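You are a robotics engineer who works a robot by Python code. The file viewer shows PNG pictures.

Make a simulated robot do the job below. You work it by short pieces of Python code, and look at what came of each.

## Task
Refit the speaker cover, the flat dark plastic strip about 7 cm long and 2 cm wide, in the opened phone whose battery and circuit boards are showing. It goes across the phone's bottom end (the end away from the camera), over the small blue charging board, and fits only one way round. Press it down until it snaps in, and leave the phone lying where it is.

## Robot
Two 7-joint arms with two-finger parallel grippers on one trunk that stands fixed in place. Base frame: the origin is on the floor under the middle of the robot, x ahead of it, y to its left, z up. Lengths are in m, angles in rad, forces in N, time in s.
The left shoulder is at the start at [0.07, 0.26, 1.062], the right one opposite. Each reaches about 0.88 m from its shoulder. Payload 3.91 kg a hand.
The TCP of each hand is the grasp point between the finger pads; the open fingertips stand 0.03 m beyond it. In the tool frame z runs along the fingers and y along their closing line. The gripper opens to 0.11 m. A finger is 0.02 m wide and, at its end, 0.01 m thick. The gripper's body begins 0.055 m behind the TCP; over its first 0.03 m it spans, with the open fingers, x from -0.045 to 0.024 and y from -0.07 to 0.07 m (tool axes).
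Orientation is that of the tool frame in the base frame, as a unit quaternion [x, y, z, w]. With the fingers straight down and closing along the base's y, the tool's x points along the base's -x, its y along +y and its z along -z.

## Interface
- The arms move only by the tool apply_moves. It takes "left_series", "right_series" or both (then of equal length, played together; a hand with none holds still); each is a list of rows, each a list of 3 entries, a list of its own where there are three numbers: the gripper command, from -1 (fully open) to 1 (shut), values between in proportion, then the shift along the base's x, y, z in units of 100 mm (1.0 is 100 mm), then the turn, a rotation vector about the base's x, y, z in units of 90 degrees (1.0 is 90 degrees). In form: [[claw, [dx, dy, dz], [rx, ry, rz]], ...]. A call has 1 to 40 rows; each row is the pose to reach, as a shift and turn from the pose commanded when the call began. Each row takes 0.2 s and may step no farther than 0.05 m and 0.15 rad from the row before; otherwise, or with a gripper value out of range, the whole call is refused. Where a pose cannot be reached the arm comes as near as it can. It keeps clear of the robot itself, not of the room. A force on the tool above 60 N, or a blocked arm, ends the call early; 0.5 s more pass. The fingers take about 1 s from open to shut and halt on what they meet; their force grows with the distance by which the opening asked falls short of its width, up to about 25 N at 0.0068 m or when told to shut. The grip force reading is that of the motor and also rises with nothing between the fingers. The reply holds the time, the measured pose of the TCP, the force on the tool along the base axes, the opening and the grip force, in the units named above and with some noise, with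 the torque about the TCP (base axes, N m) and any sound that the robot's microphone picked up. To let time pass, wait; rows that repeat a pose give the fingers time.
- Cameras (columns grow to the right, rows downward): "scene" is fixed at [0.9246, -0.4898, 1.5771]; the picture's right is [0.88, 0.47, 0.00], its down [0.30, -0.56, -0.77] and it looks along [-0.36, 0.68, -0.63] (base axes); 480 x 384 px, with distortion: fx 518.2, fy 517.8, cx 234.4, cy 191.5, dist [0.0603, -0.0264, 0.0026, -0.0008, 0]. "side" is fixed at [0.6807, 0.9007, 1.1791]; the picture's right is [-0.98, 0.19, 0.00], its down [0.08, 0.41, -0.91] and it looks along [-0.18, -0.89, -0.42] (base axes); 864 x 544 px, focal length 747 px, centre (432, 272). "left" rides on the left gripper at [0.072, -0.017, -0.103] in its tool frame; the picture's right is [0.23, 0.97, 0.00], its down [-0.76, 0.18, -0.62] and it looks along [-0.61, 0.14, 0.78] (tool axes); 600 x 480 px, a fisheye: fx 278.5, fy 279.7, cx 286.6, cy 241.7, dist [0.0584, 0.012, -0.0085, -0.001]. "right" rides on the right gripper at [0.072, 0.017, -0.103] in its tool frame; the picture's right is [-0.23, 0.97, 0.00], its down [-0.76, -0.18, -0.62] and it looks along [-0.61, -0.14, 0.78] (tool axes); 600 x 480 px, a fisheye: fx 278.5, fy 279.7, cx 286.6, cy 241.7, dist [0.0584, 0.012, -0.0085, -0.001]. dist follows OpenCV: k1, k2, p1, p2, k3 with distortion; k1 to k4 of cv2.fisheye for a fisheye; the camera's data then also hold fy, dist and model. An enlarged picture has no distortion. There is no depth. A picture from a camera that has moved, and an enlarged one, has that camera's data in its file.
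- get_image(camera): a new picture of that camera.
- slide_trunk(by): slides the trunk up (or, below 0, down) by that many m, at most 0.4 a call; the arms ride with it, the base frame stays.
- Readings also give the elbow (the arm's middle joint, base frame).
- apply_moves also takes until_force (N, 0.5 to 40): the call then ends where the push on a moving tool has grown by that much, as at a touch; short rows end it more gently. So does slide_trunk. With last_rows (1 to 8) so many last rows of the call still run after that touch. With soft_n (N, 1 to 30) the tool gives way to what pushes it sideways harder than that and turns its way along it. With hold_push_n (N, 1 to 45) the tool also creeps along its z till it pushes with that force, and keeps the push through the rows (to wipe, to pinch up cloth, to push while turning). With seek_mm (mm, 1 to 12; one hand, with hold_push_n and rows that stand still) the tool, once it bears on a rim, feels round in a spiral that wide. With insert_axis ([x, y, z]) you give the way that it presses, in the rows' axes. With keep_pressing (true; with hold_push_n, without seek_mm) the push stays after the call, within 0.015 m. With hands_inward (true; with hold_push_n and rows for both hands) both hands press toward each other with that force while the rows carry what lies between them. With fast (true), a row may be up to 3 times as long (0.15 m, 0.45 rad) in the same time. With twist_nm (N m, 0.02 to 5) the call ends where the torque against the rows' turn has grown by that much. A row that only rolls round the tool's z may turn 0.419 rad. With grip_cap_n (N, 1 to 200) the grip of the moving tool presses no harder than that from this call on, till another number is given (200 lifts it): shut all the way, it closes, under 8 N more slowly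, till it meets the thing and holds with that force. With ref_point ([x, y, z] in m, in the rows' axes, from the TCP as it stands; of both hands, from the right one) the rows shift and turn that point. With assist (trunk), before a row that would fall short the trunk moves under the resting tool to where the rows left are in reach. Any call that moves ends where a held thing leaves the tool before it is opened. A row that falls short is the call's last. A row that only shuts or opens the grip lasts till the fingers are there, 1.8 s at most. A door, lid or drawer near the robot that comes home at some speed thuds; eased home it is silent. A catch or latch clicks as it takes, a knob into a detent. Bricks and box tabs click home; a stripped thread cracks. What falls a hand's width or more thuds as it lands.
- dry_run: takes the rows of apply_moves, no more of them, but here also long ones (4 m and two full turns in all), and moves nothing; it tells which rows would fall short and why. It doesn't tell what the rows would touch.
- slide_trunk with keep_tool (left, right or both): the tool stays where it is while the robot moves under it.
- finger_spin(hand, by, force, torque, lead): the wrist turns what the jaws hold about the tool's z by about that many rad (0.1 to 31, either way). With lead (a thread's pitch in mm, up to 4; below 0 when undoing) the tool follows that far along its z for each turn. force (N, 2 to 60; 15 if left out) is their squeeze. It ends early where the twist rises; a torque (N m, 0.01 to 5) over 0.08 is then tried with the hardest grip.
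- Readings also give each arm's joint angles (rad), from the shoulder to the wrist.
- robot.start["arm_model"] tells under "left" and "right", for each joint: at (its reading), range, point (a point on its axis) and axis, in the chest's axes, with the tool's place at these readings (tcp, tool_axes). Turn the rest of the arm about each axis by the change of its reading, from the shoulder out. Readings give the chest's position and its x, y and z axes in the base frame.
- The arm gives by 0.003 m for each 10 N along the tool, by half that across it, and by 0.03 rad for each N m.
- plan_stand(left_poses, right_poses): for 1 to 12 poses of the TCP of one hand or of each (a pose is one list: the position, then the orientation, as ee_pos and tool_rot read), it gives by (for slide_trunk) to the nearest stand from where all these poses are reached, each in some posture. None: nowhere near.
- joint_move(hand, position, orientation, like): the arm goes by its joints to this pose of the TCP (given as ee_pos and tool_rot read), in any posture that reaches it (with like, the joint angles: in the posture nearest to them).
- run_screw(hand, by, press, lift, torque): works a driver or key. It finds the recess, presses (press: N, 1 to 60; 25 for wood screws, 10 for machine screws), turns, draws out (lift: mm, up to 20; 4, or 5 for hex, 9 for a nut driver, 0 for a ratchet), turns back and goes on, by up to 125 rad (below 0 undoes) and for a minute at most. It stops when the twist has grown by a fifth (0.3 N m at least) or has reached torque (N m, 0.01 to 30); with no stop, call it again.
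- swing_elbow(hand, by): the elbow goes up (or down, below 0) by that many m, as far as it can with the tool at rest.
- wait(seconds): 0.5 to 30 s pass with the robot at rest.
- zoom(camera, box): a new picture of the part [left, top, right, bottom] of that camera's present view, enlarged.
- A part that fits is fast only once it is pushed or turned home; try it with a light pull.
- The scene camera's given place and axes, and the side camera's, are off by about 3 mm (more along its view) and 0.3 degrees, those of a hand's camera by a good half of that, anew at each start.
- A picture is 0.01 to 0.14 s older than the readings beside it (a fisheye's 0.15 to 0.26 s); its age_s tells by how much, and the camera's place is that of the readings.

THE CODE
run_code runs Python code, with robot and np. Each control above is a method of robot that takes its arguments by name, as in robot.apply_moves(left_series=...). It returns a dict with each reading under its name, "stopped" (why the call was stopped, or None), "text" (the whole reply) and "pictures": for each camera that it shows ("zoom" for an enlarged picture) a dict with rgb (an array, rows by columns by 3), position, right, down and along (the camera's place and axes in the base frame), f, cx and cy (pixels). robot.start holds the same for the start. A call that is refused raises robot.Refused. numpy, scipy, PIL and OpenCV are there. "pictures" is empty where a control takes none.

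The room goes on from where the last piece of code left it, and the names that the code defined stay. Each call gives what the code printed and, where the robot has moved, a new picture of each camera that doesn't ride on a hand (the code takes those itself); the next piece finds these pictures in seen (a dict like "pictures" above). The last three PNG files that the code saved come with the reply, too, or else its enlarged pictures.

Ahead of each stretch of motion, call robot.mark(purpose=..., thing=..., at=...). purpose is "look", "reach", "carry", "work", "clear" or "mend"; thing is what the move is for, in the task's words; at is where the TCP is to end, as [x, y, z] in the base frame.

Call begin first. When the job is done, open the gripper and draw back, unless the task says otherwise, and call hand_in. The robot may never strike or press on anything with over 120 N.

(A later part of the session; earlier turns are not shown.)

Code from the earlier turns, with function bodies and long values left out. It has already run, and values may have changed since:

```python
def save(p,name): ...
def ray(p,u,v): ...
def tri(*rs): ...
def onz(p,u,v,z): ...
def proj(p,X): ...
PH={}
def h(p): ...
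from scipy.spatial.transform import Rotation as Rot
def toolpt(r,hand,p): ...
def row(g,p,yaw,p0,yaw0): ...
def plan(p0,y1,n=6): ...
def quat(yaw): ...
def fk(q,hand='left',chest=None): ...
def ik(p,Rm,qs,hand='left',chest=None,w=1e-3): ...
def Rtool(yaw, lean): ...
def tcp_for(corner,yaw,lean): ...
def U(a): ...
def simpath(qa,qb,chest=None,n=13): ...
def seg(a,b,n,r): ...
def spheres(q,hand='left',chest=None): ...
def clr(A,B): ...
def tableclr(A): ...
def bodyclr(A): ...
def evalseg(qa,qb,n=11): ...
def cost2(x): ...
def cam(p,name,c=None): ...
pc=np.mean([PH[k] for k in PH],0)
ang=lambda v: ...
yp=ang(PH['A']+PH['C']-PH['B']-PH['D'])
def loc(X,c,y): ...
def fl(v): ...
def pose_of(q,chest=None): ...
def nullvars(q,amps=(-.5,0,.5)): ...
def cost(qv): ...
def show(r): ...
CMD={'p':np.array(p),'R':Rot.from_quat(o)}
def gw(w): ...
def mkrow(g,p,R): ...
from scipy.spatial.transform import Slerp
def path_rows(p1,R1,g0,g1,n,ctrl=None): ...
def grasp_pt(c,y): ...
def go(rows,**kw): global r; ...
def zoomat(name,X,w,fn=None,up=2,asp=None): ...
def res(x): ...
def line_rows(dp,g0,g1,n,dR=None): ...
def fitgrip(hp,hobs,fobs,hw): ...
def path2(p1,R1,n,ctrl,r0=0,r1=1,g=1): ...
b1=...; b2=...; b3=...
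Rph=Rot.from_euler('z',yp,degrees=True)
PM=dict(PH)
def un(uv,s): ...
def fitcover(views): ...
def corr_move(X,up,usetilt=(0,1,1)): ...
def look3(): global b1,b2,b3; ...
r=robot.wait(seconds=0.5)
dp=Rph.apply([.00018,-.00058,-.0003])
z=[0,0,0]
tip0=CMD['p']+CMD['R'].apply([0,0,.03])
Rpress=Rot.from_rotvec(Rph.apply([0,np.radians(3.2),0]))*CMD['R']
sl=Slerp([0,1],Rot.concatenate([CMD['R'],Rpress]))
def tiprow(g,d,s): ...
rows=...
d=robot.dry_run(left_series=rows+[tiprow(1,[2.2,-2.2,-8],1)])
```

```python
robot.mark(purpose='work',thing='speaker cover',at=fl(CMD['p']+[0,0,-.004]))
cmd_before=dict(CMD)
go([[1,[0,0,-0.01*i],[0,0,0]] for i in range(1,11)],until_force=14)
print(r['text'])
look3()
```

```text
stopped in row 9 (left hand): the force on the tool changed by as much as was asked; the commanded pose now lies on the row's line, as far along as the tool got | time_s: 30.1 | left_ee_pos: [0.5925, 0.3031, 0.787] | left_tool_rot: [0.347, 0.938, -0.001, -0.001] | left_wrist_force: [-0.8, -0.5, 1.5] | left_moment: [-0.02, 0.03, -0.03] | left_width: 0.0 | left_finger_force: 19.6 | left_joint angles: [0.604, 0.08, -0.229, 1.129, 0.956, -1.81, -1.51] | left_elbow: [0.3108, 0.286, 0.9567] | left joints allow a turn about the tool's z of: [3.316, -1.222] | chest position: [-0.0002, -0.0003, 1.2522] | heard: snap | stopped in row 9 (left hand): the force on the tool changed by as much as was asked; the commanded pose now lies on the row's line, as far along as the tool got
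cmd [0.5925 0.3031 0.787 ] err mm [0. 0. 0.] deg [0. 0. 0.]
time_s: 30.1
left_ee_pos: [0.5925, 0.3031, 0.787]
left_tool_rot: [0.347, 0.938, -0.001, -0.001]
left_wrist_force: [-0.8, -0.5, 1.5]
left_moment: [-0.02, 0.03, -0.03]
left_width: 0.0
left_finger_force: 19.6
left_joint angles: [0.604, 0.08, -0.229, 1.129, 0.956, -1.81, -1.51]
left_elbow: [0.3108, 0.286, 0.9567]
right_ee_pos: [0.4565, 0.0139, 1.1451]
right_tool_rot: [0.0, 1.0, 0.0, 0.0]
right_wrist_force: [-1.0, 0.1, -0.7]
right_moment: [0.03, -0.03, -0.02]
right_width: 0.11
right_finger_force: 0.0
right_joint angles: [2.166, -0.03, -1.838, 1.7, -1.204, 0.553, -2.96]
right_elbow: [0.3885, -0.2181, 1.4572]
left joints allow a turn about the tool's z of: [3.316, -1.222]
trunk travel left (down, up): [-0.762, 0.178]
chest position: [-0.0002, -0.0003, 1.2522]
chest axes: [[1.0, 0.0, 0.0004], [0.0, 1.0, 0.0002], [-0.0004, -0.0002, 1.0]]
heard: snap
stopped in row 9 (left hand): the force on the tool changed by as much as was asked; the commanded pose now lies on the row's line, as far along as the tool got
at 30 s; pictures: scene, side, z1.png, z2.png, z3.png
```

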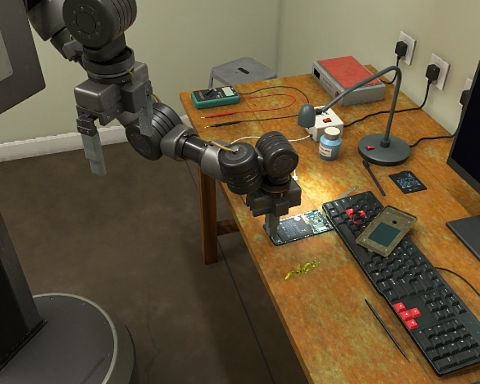

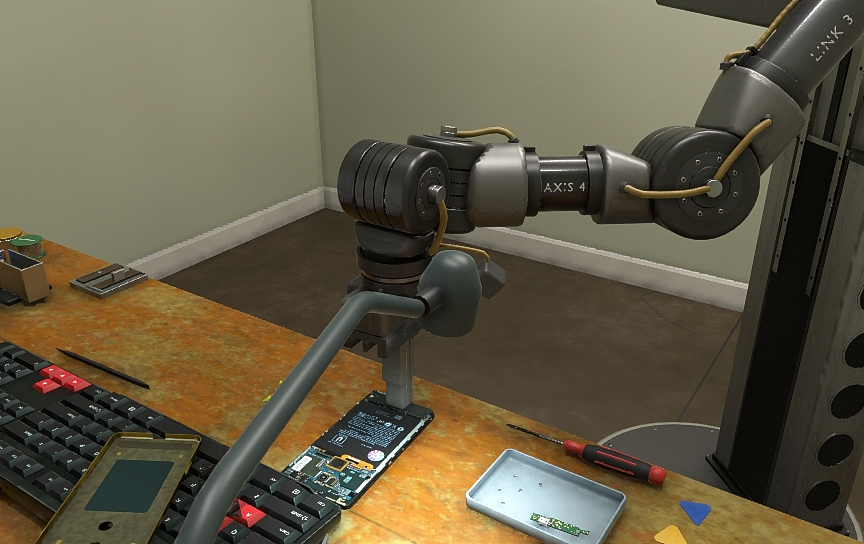

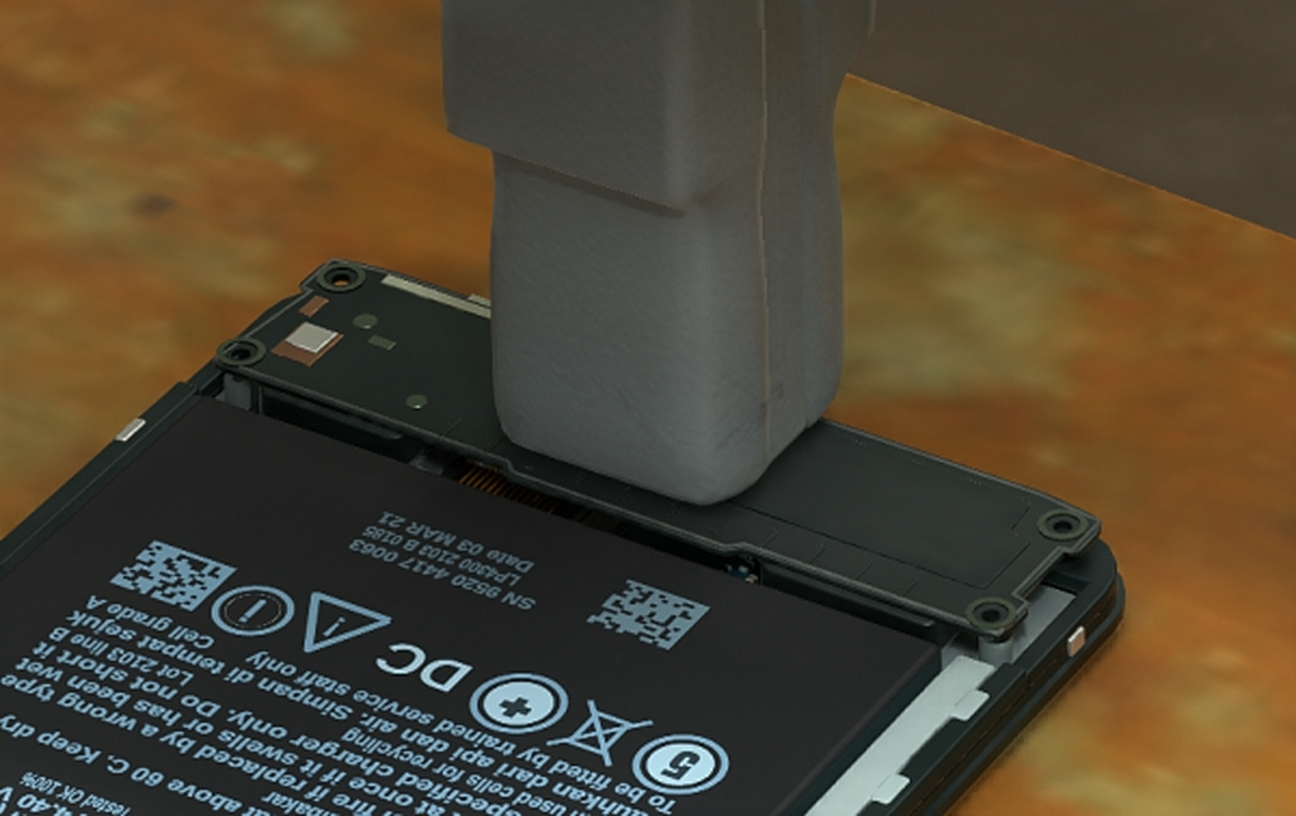

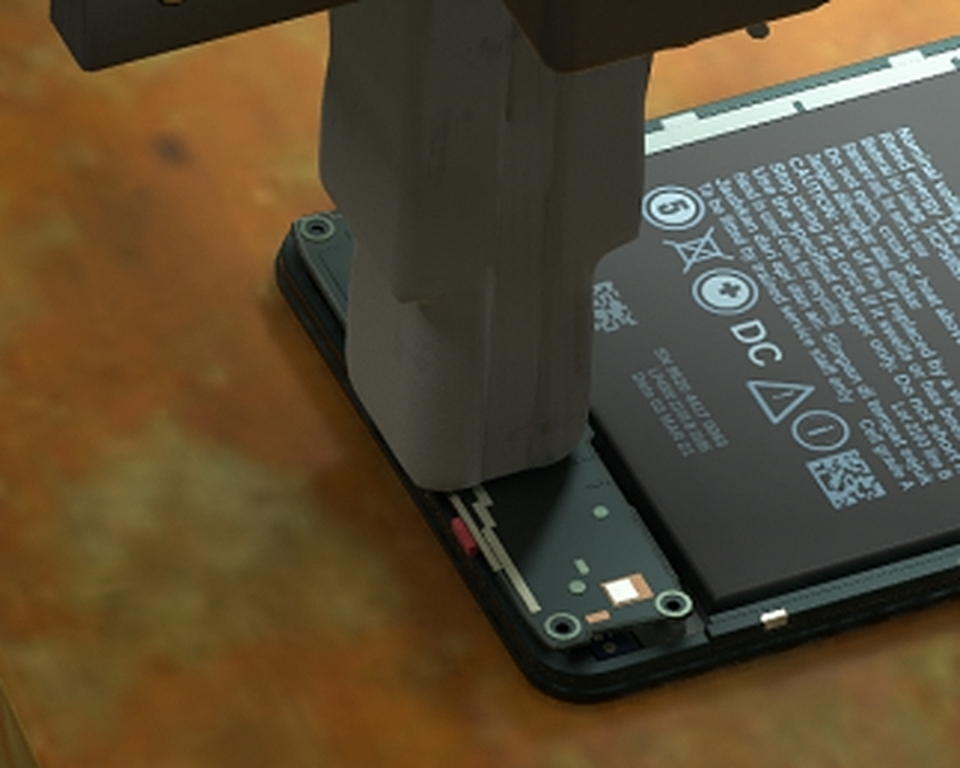

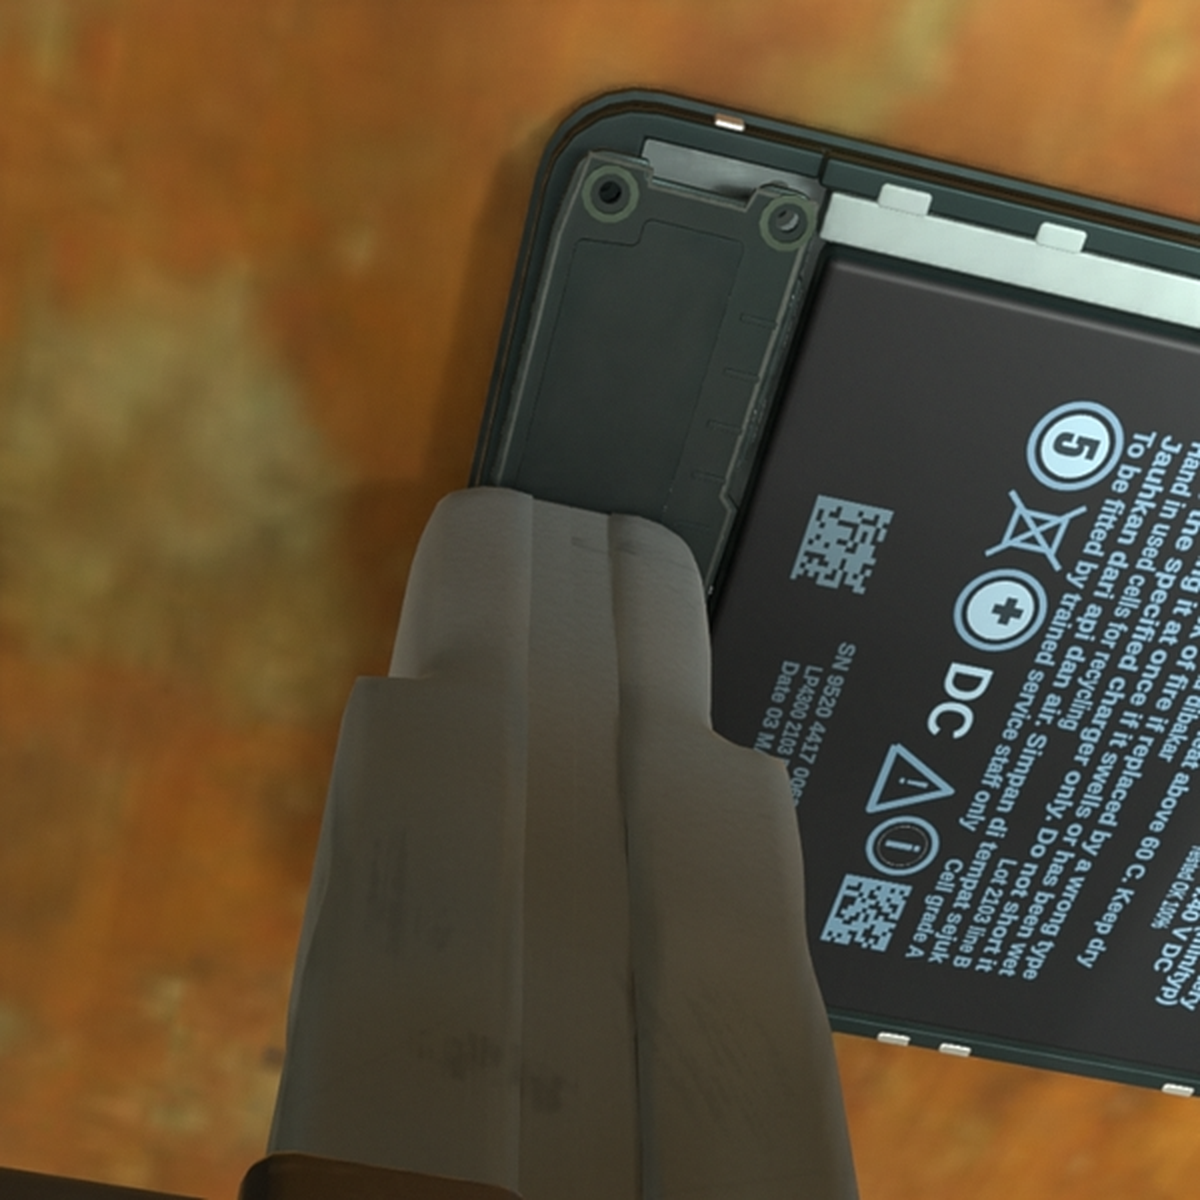

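```python
new={}
for k,s_,c_ in (('five',(680.5,763.5),(673,208)),('plus',(517.5,705),(725.5,292)),('QR1',(648,615),None),('a',(341,276.5),(563,626)),('c',(240.5,351),(673,603.5)),('b',(1063,523),(316,228))):
    if c_ is None: continue
    new[k],e=tri(ray(b1,*un(s_,1.5)),ray(b2,*un(c_,2)));print(k,loc(new[k],pc,yp).round(2),round(e[0]*1000,2))
sh=(new['five']+new['plus']-PH['five']-PH['plus'])/2;print('phone shift',sh*1000)
X=fitcover([(b1,1.5,{'plus':(517.5,705),'five':(680.5,763.5),'a':(341,276.5),'c':(240.5,351),'b':(1063,523),'d':(991,612)}),
(b2,2,{'five':(673,208),'plus':(725.5,292),'a':(563,626),'c':(673,603.5),'b':(316,228)}),
(b3,2,{'five':(1076,446),'plus':(1000,610),'b':(610,193),'d':(787,222)})])
e1=zoomat('side',PM['C']+[0,0,.001],50,'z1.png',1.2);e2=zoomat('side',PM['D']+[0,-.004,.001],50,'z2.png',1.2);e3=zoomat('scene',(PM['A']+PM['C'])/2,22,'z3.png',2)
```

```text
five [-21.68  31.8    1.26] 0.02
plus [-7.86 31.46  1.1 ] 0.09
a [32.03 -6.24  2.12] 0.02
c [33.22  5.7   2.08] 0.03
b [-31.84  -5.45   2.27] 0.01
phone shift [ 0.293  -0.1776  0.0116]
cover offset mm (along, inward, up) [-0.14  0.13  2.16] +- [0.13 0.14 0.15] rot deg [-0.21  0.15 -0.74] +- [0.48 0.09 0.08] max res 0.6
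at 30 s; pictures: z1.png, z2.png, z3.png
```

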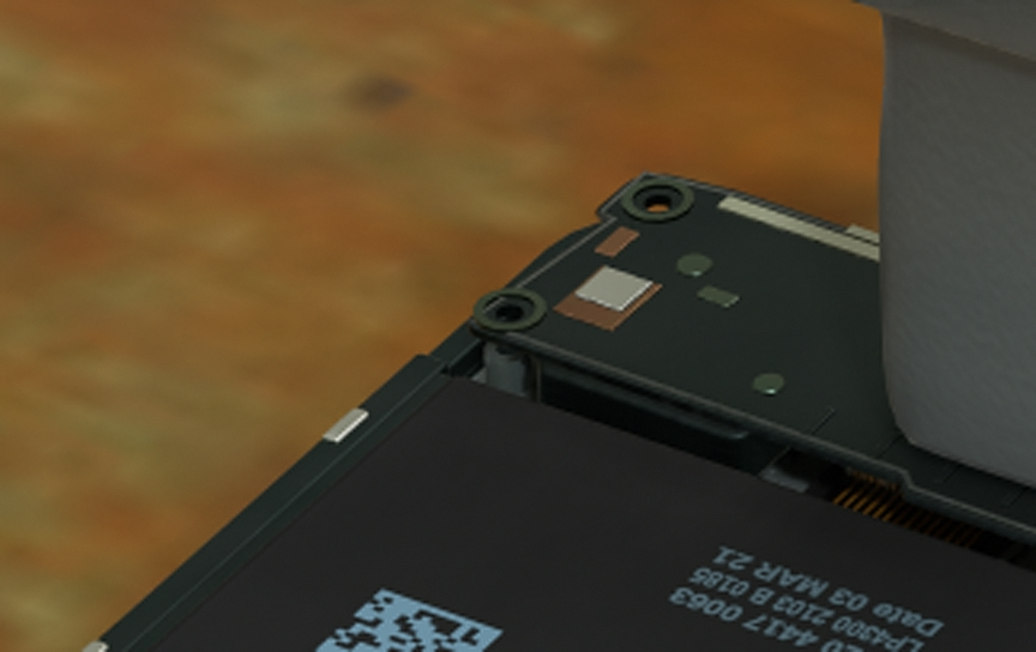

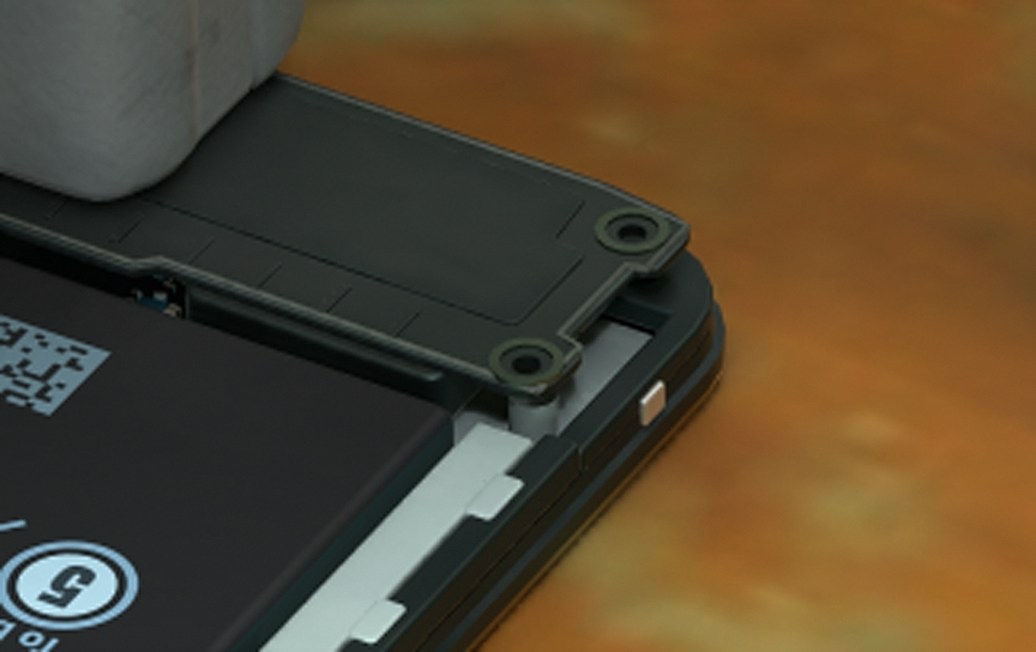

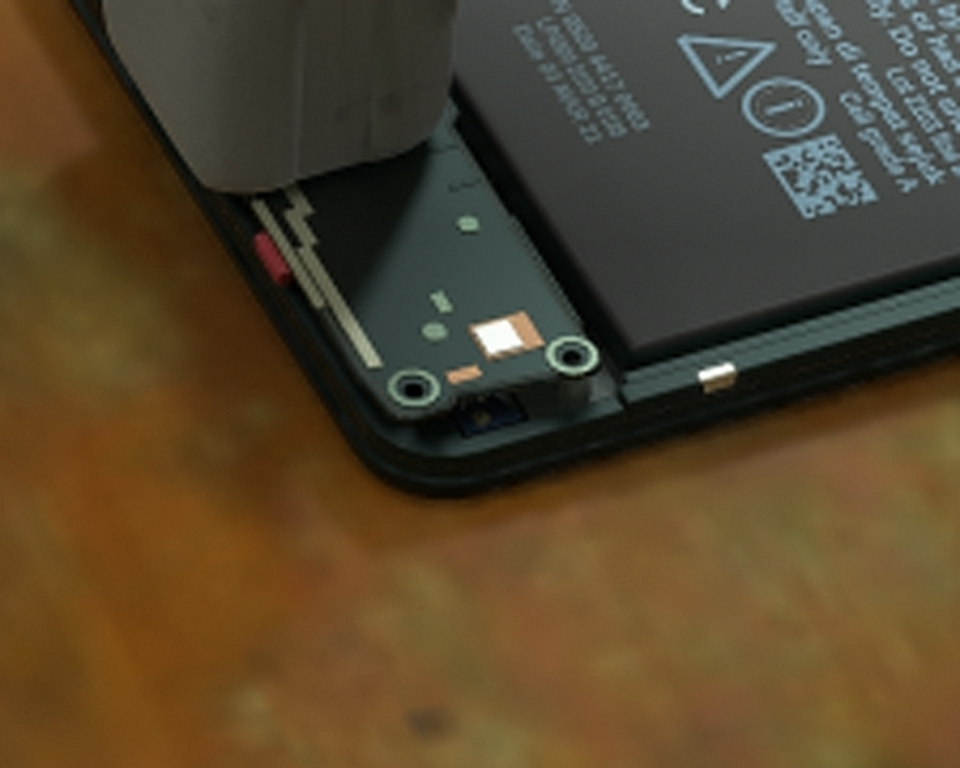

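```python
end=CMD['p']+np.array([.055,-.05,.095])
rows=path_rows(end,CMD['R'],1,-1,8,ctrl=CMD['p']+[.005,-.005,.035])
for i,g in enumerate([1,1,.5,0,-.5,-1,-1,-1]): rows[i][0]=g
d=robot.dry_run(left_series=rows);print(d['text'])
if 'every row' in d['text']:
    robot.mark(purpose='clear',thing='speaker cover',at=fl(end))
    go(rows)
    b1=zoomat('side',pc+[0,0,.005],100,'z1.png',1.5);b2=zoomat('scene',pc+[0,0,.005],44,'z2.png');b3=zoomat('left',pc+[0,0,.003],130,'z3.png')
```

```text
every row is in reach
None | time_s: 32.2 | left_ee_pos: [0.6482, 0.2525, 0.8804] | left_tool_rot: [0.347, 0.938, 0.001, -0.001] | left_wrist_force: [0.0, 0.5, 0.1] | left_moment: [0.02, 0.0, 0.03] | left_width: 0.1099 | left_finger_force: 0.1 | left_joint angles: [0.815, 0.058, -0.375, 1.054, 0.897, -1.967, -1.342] | left_elbow: [0.3651, 0.2707, 1.0123] | left joints allow a turn about the tool's z of: [3.316, -0.349] | chest position: [0.0012, 0.0004, 1.2516]
cmd [0.6475 0.2531 0.882 ] err mm [ 0.7 -0.6 -1.6] deg [ 0.2149 -0.0795 -0.0002]
at 32 s; pictures: scene, side, z1.png, z2.png, z3.png
```

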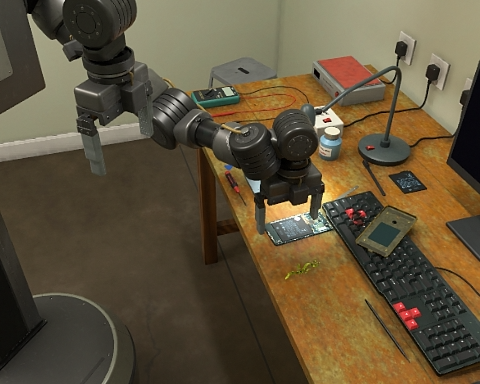

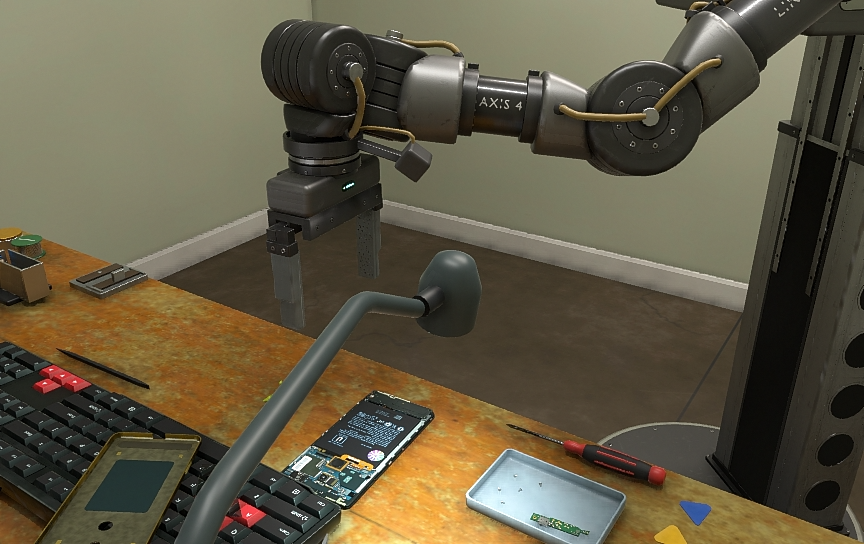

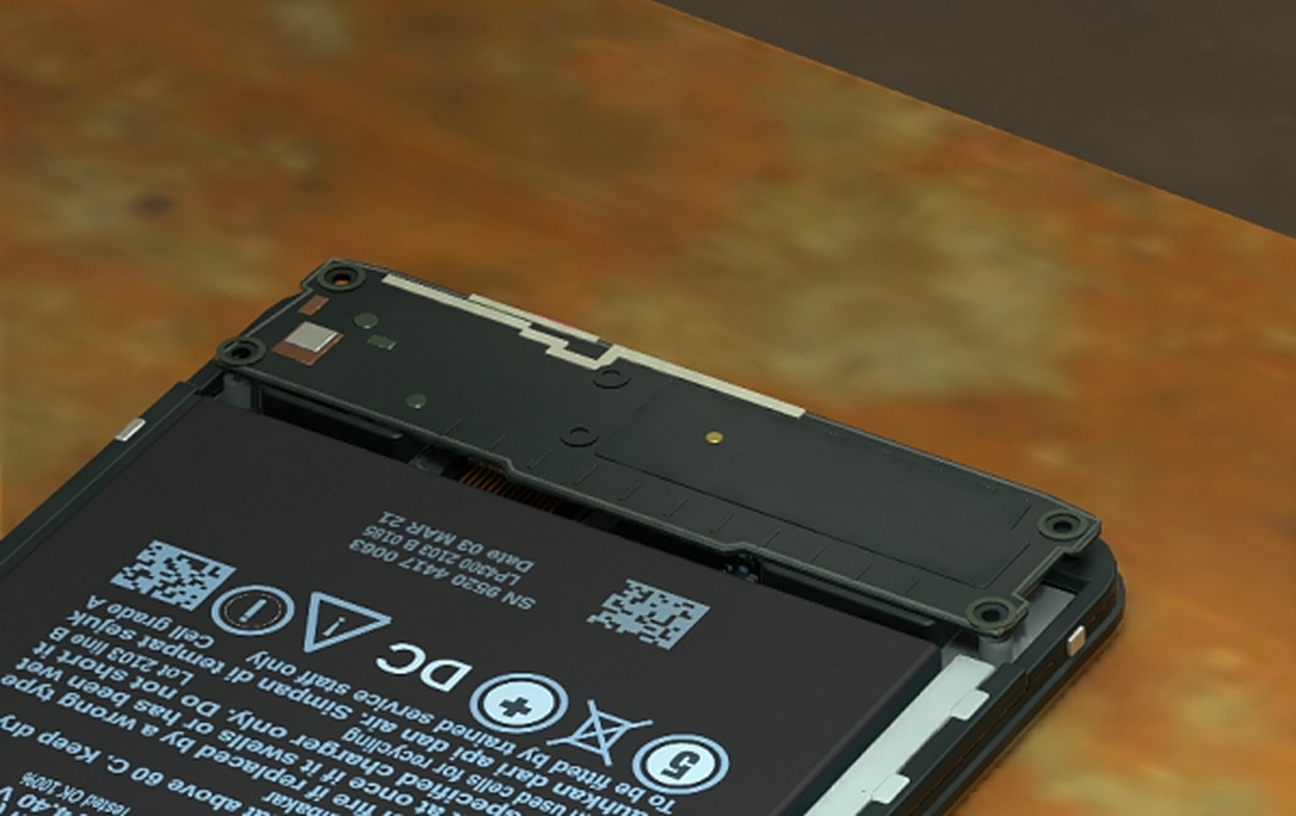

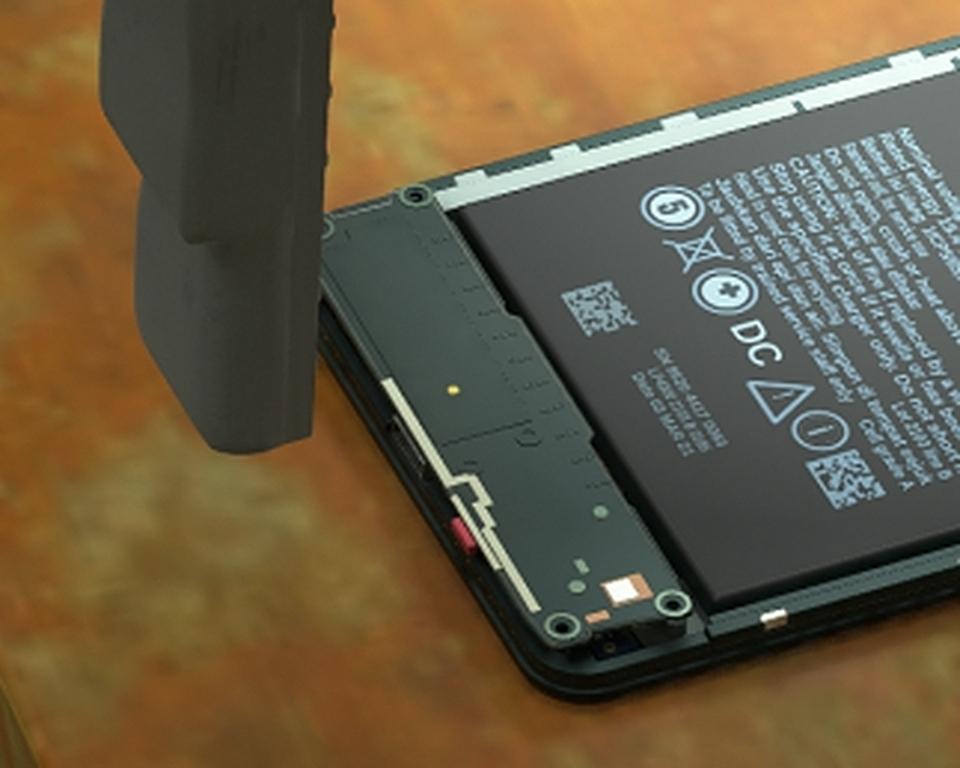

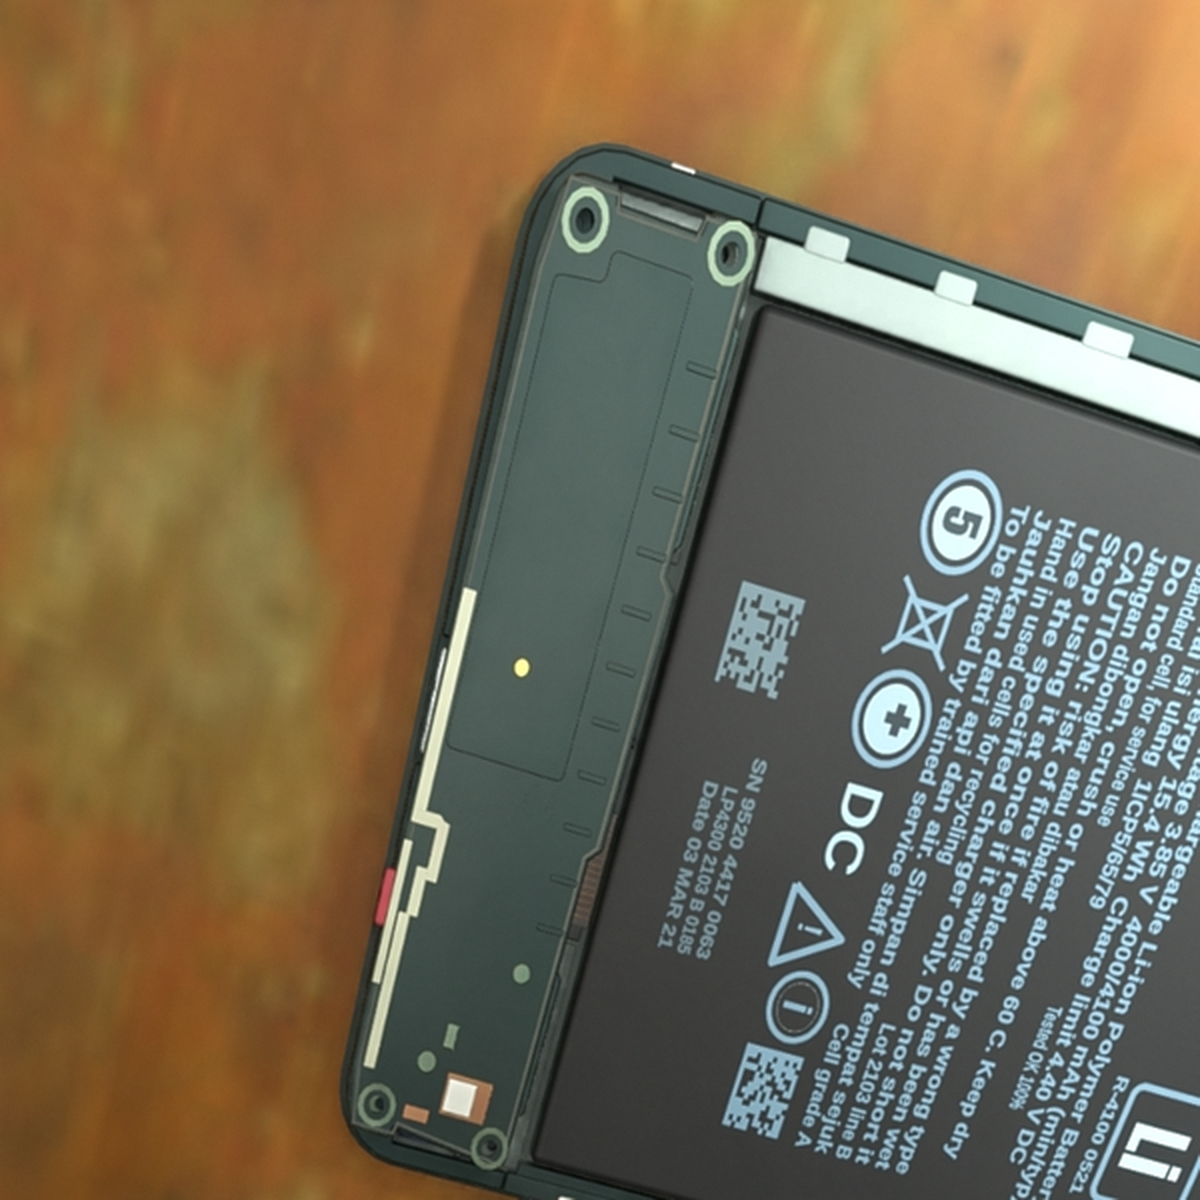

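Request:
hand_in()

```text
Handed in.
```

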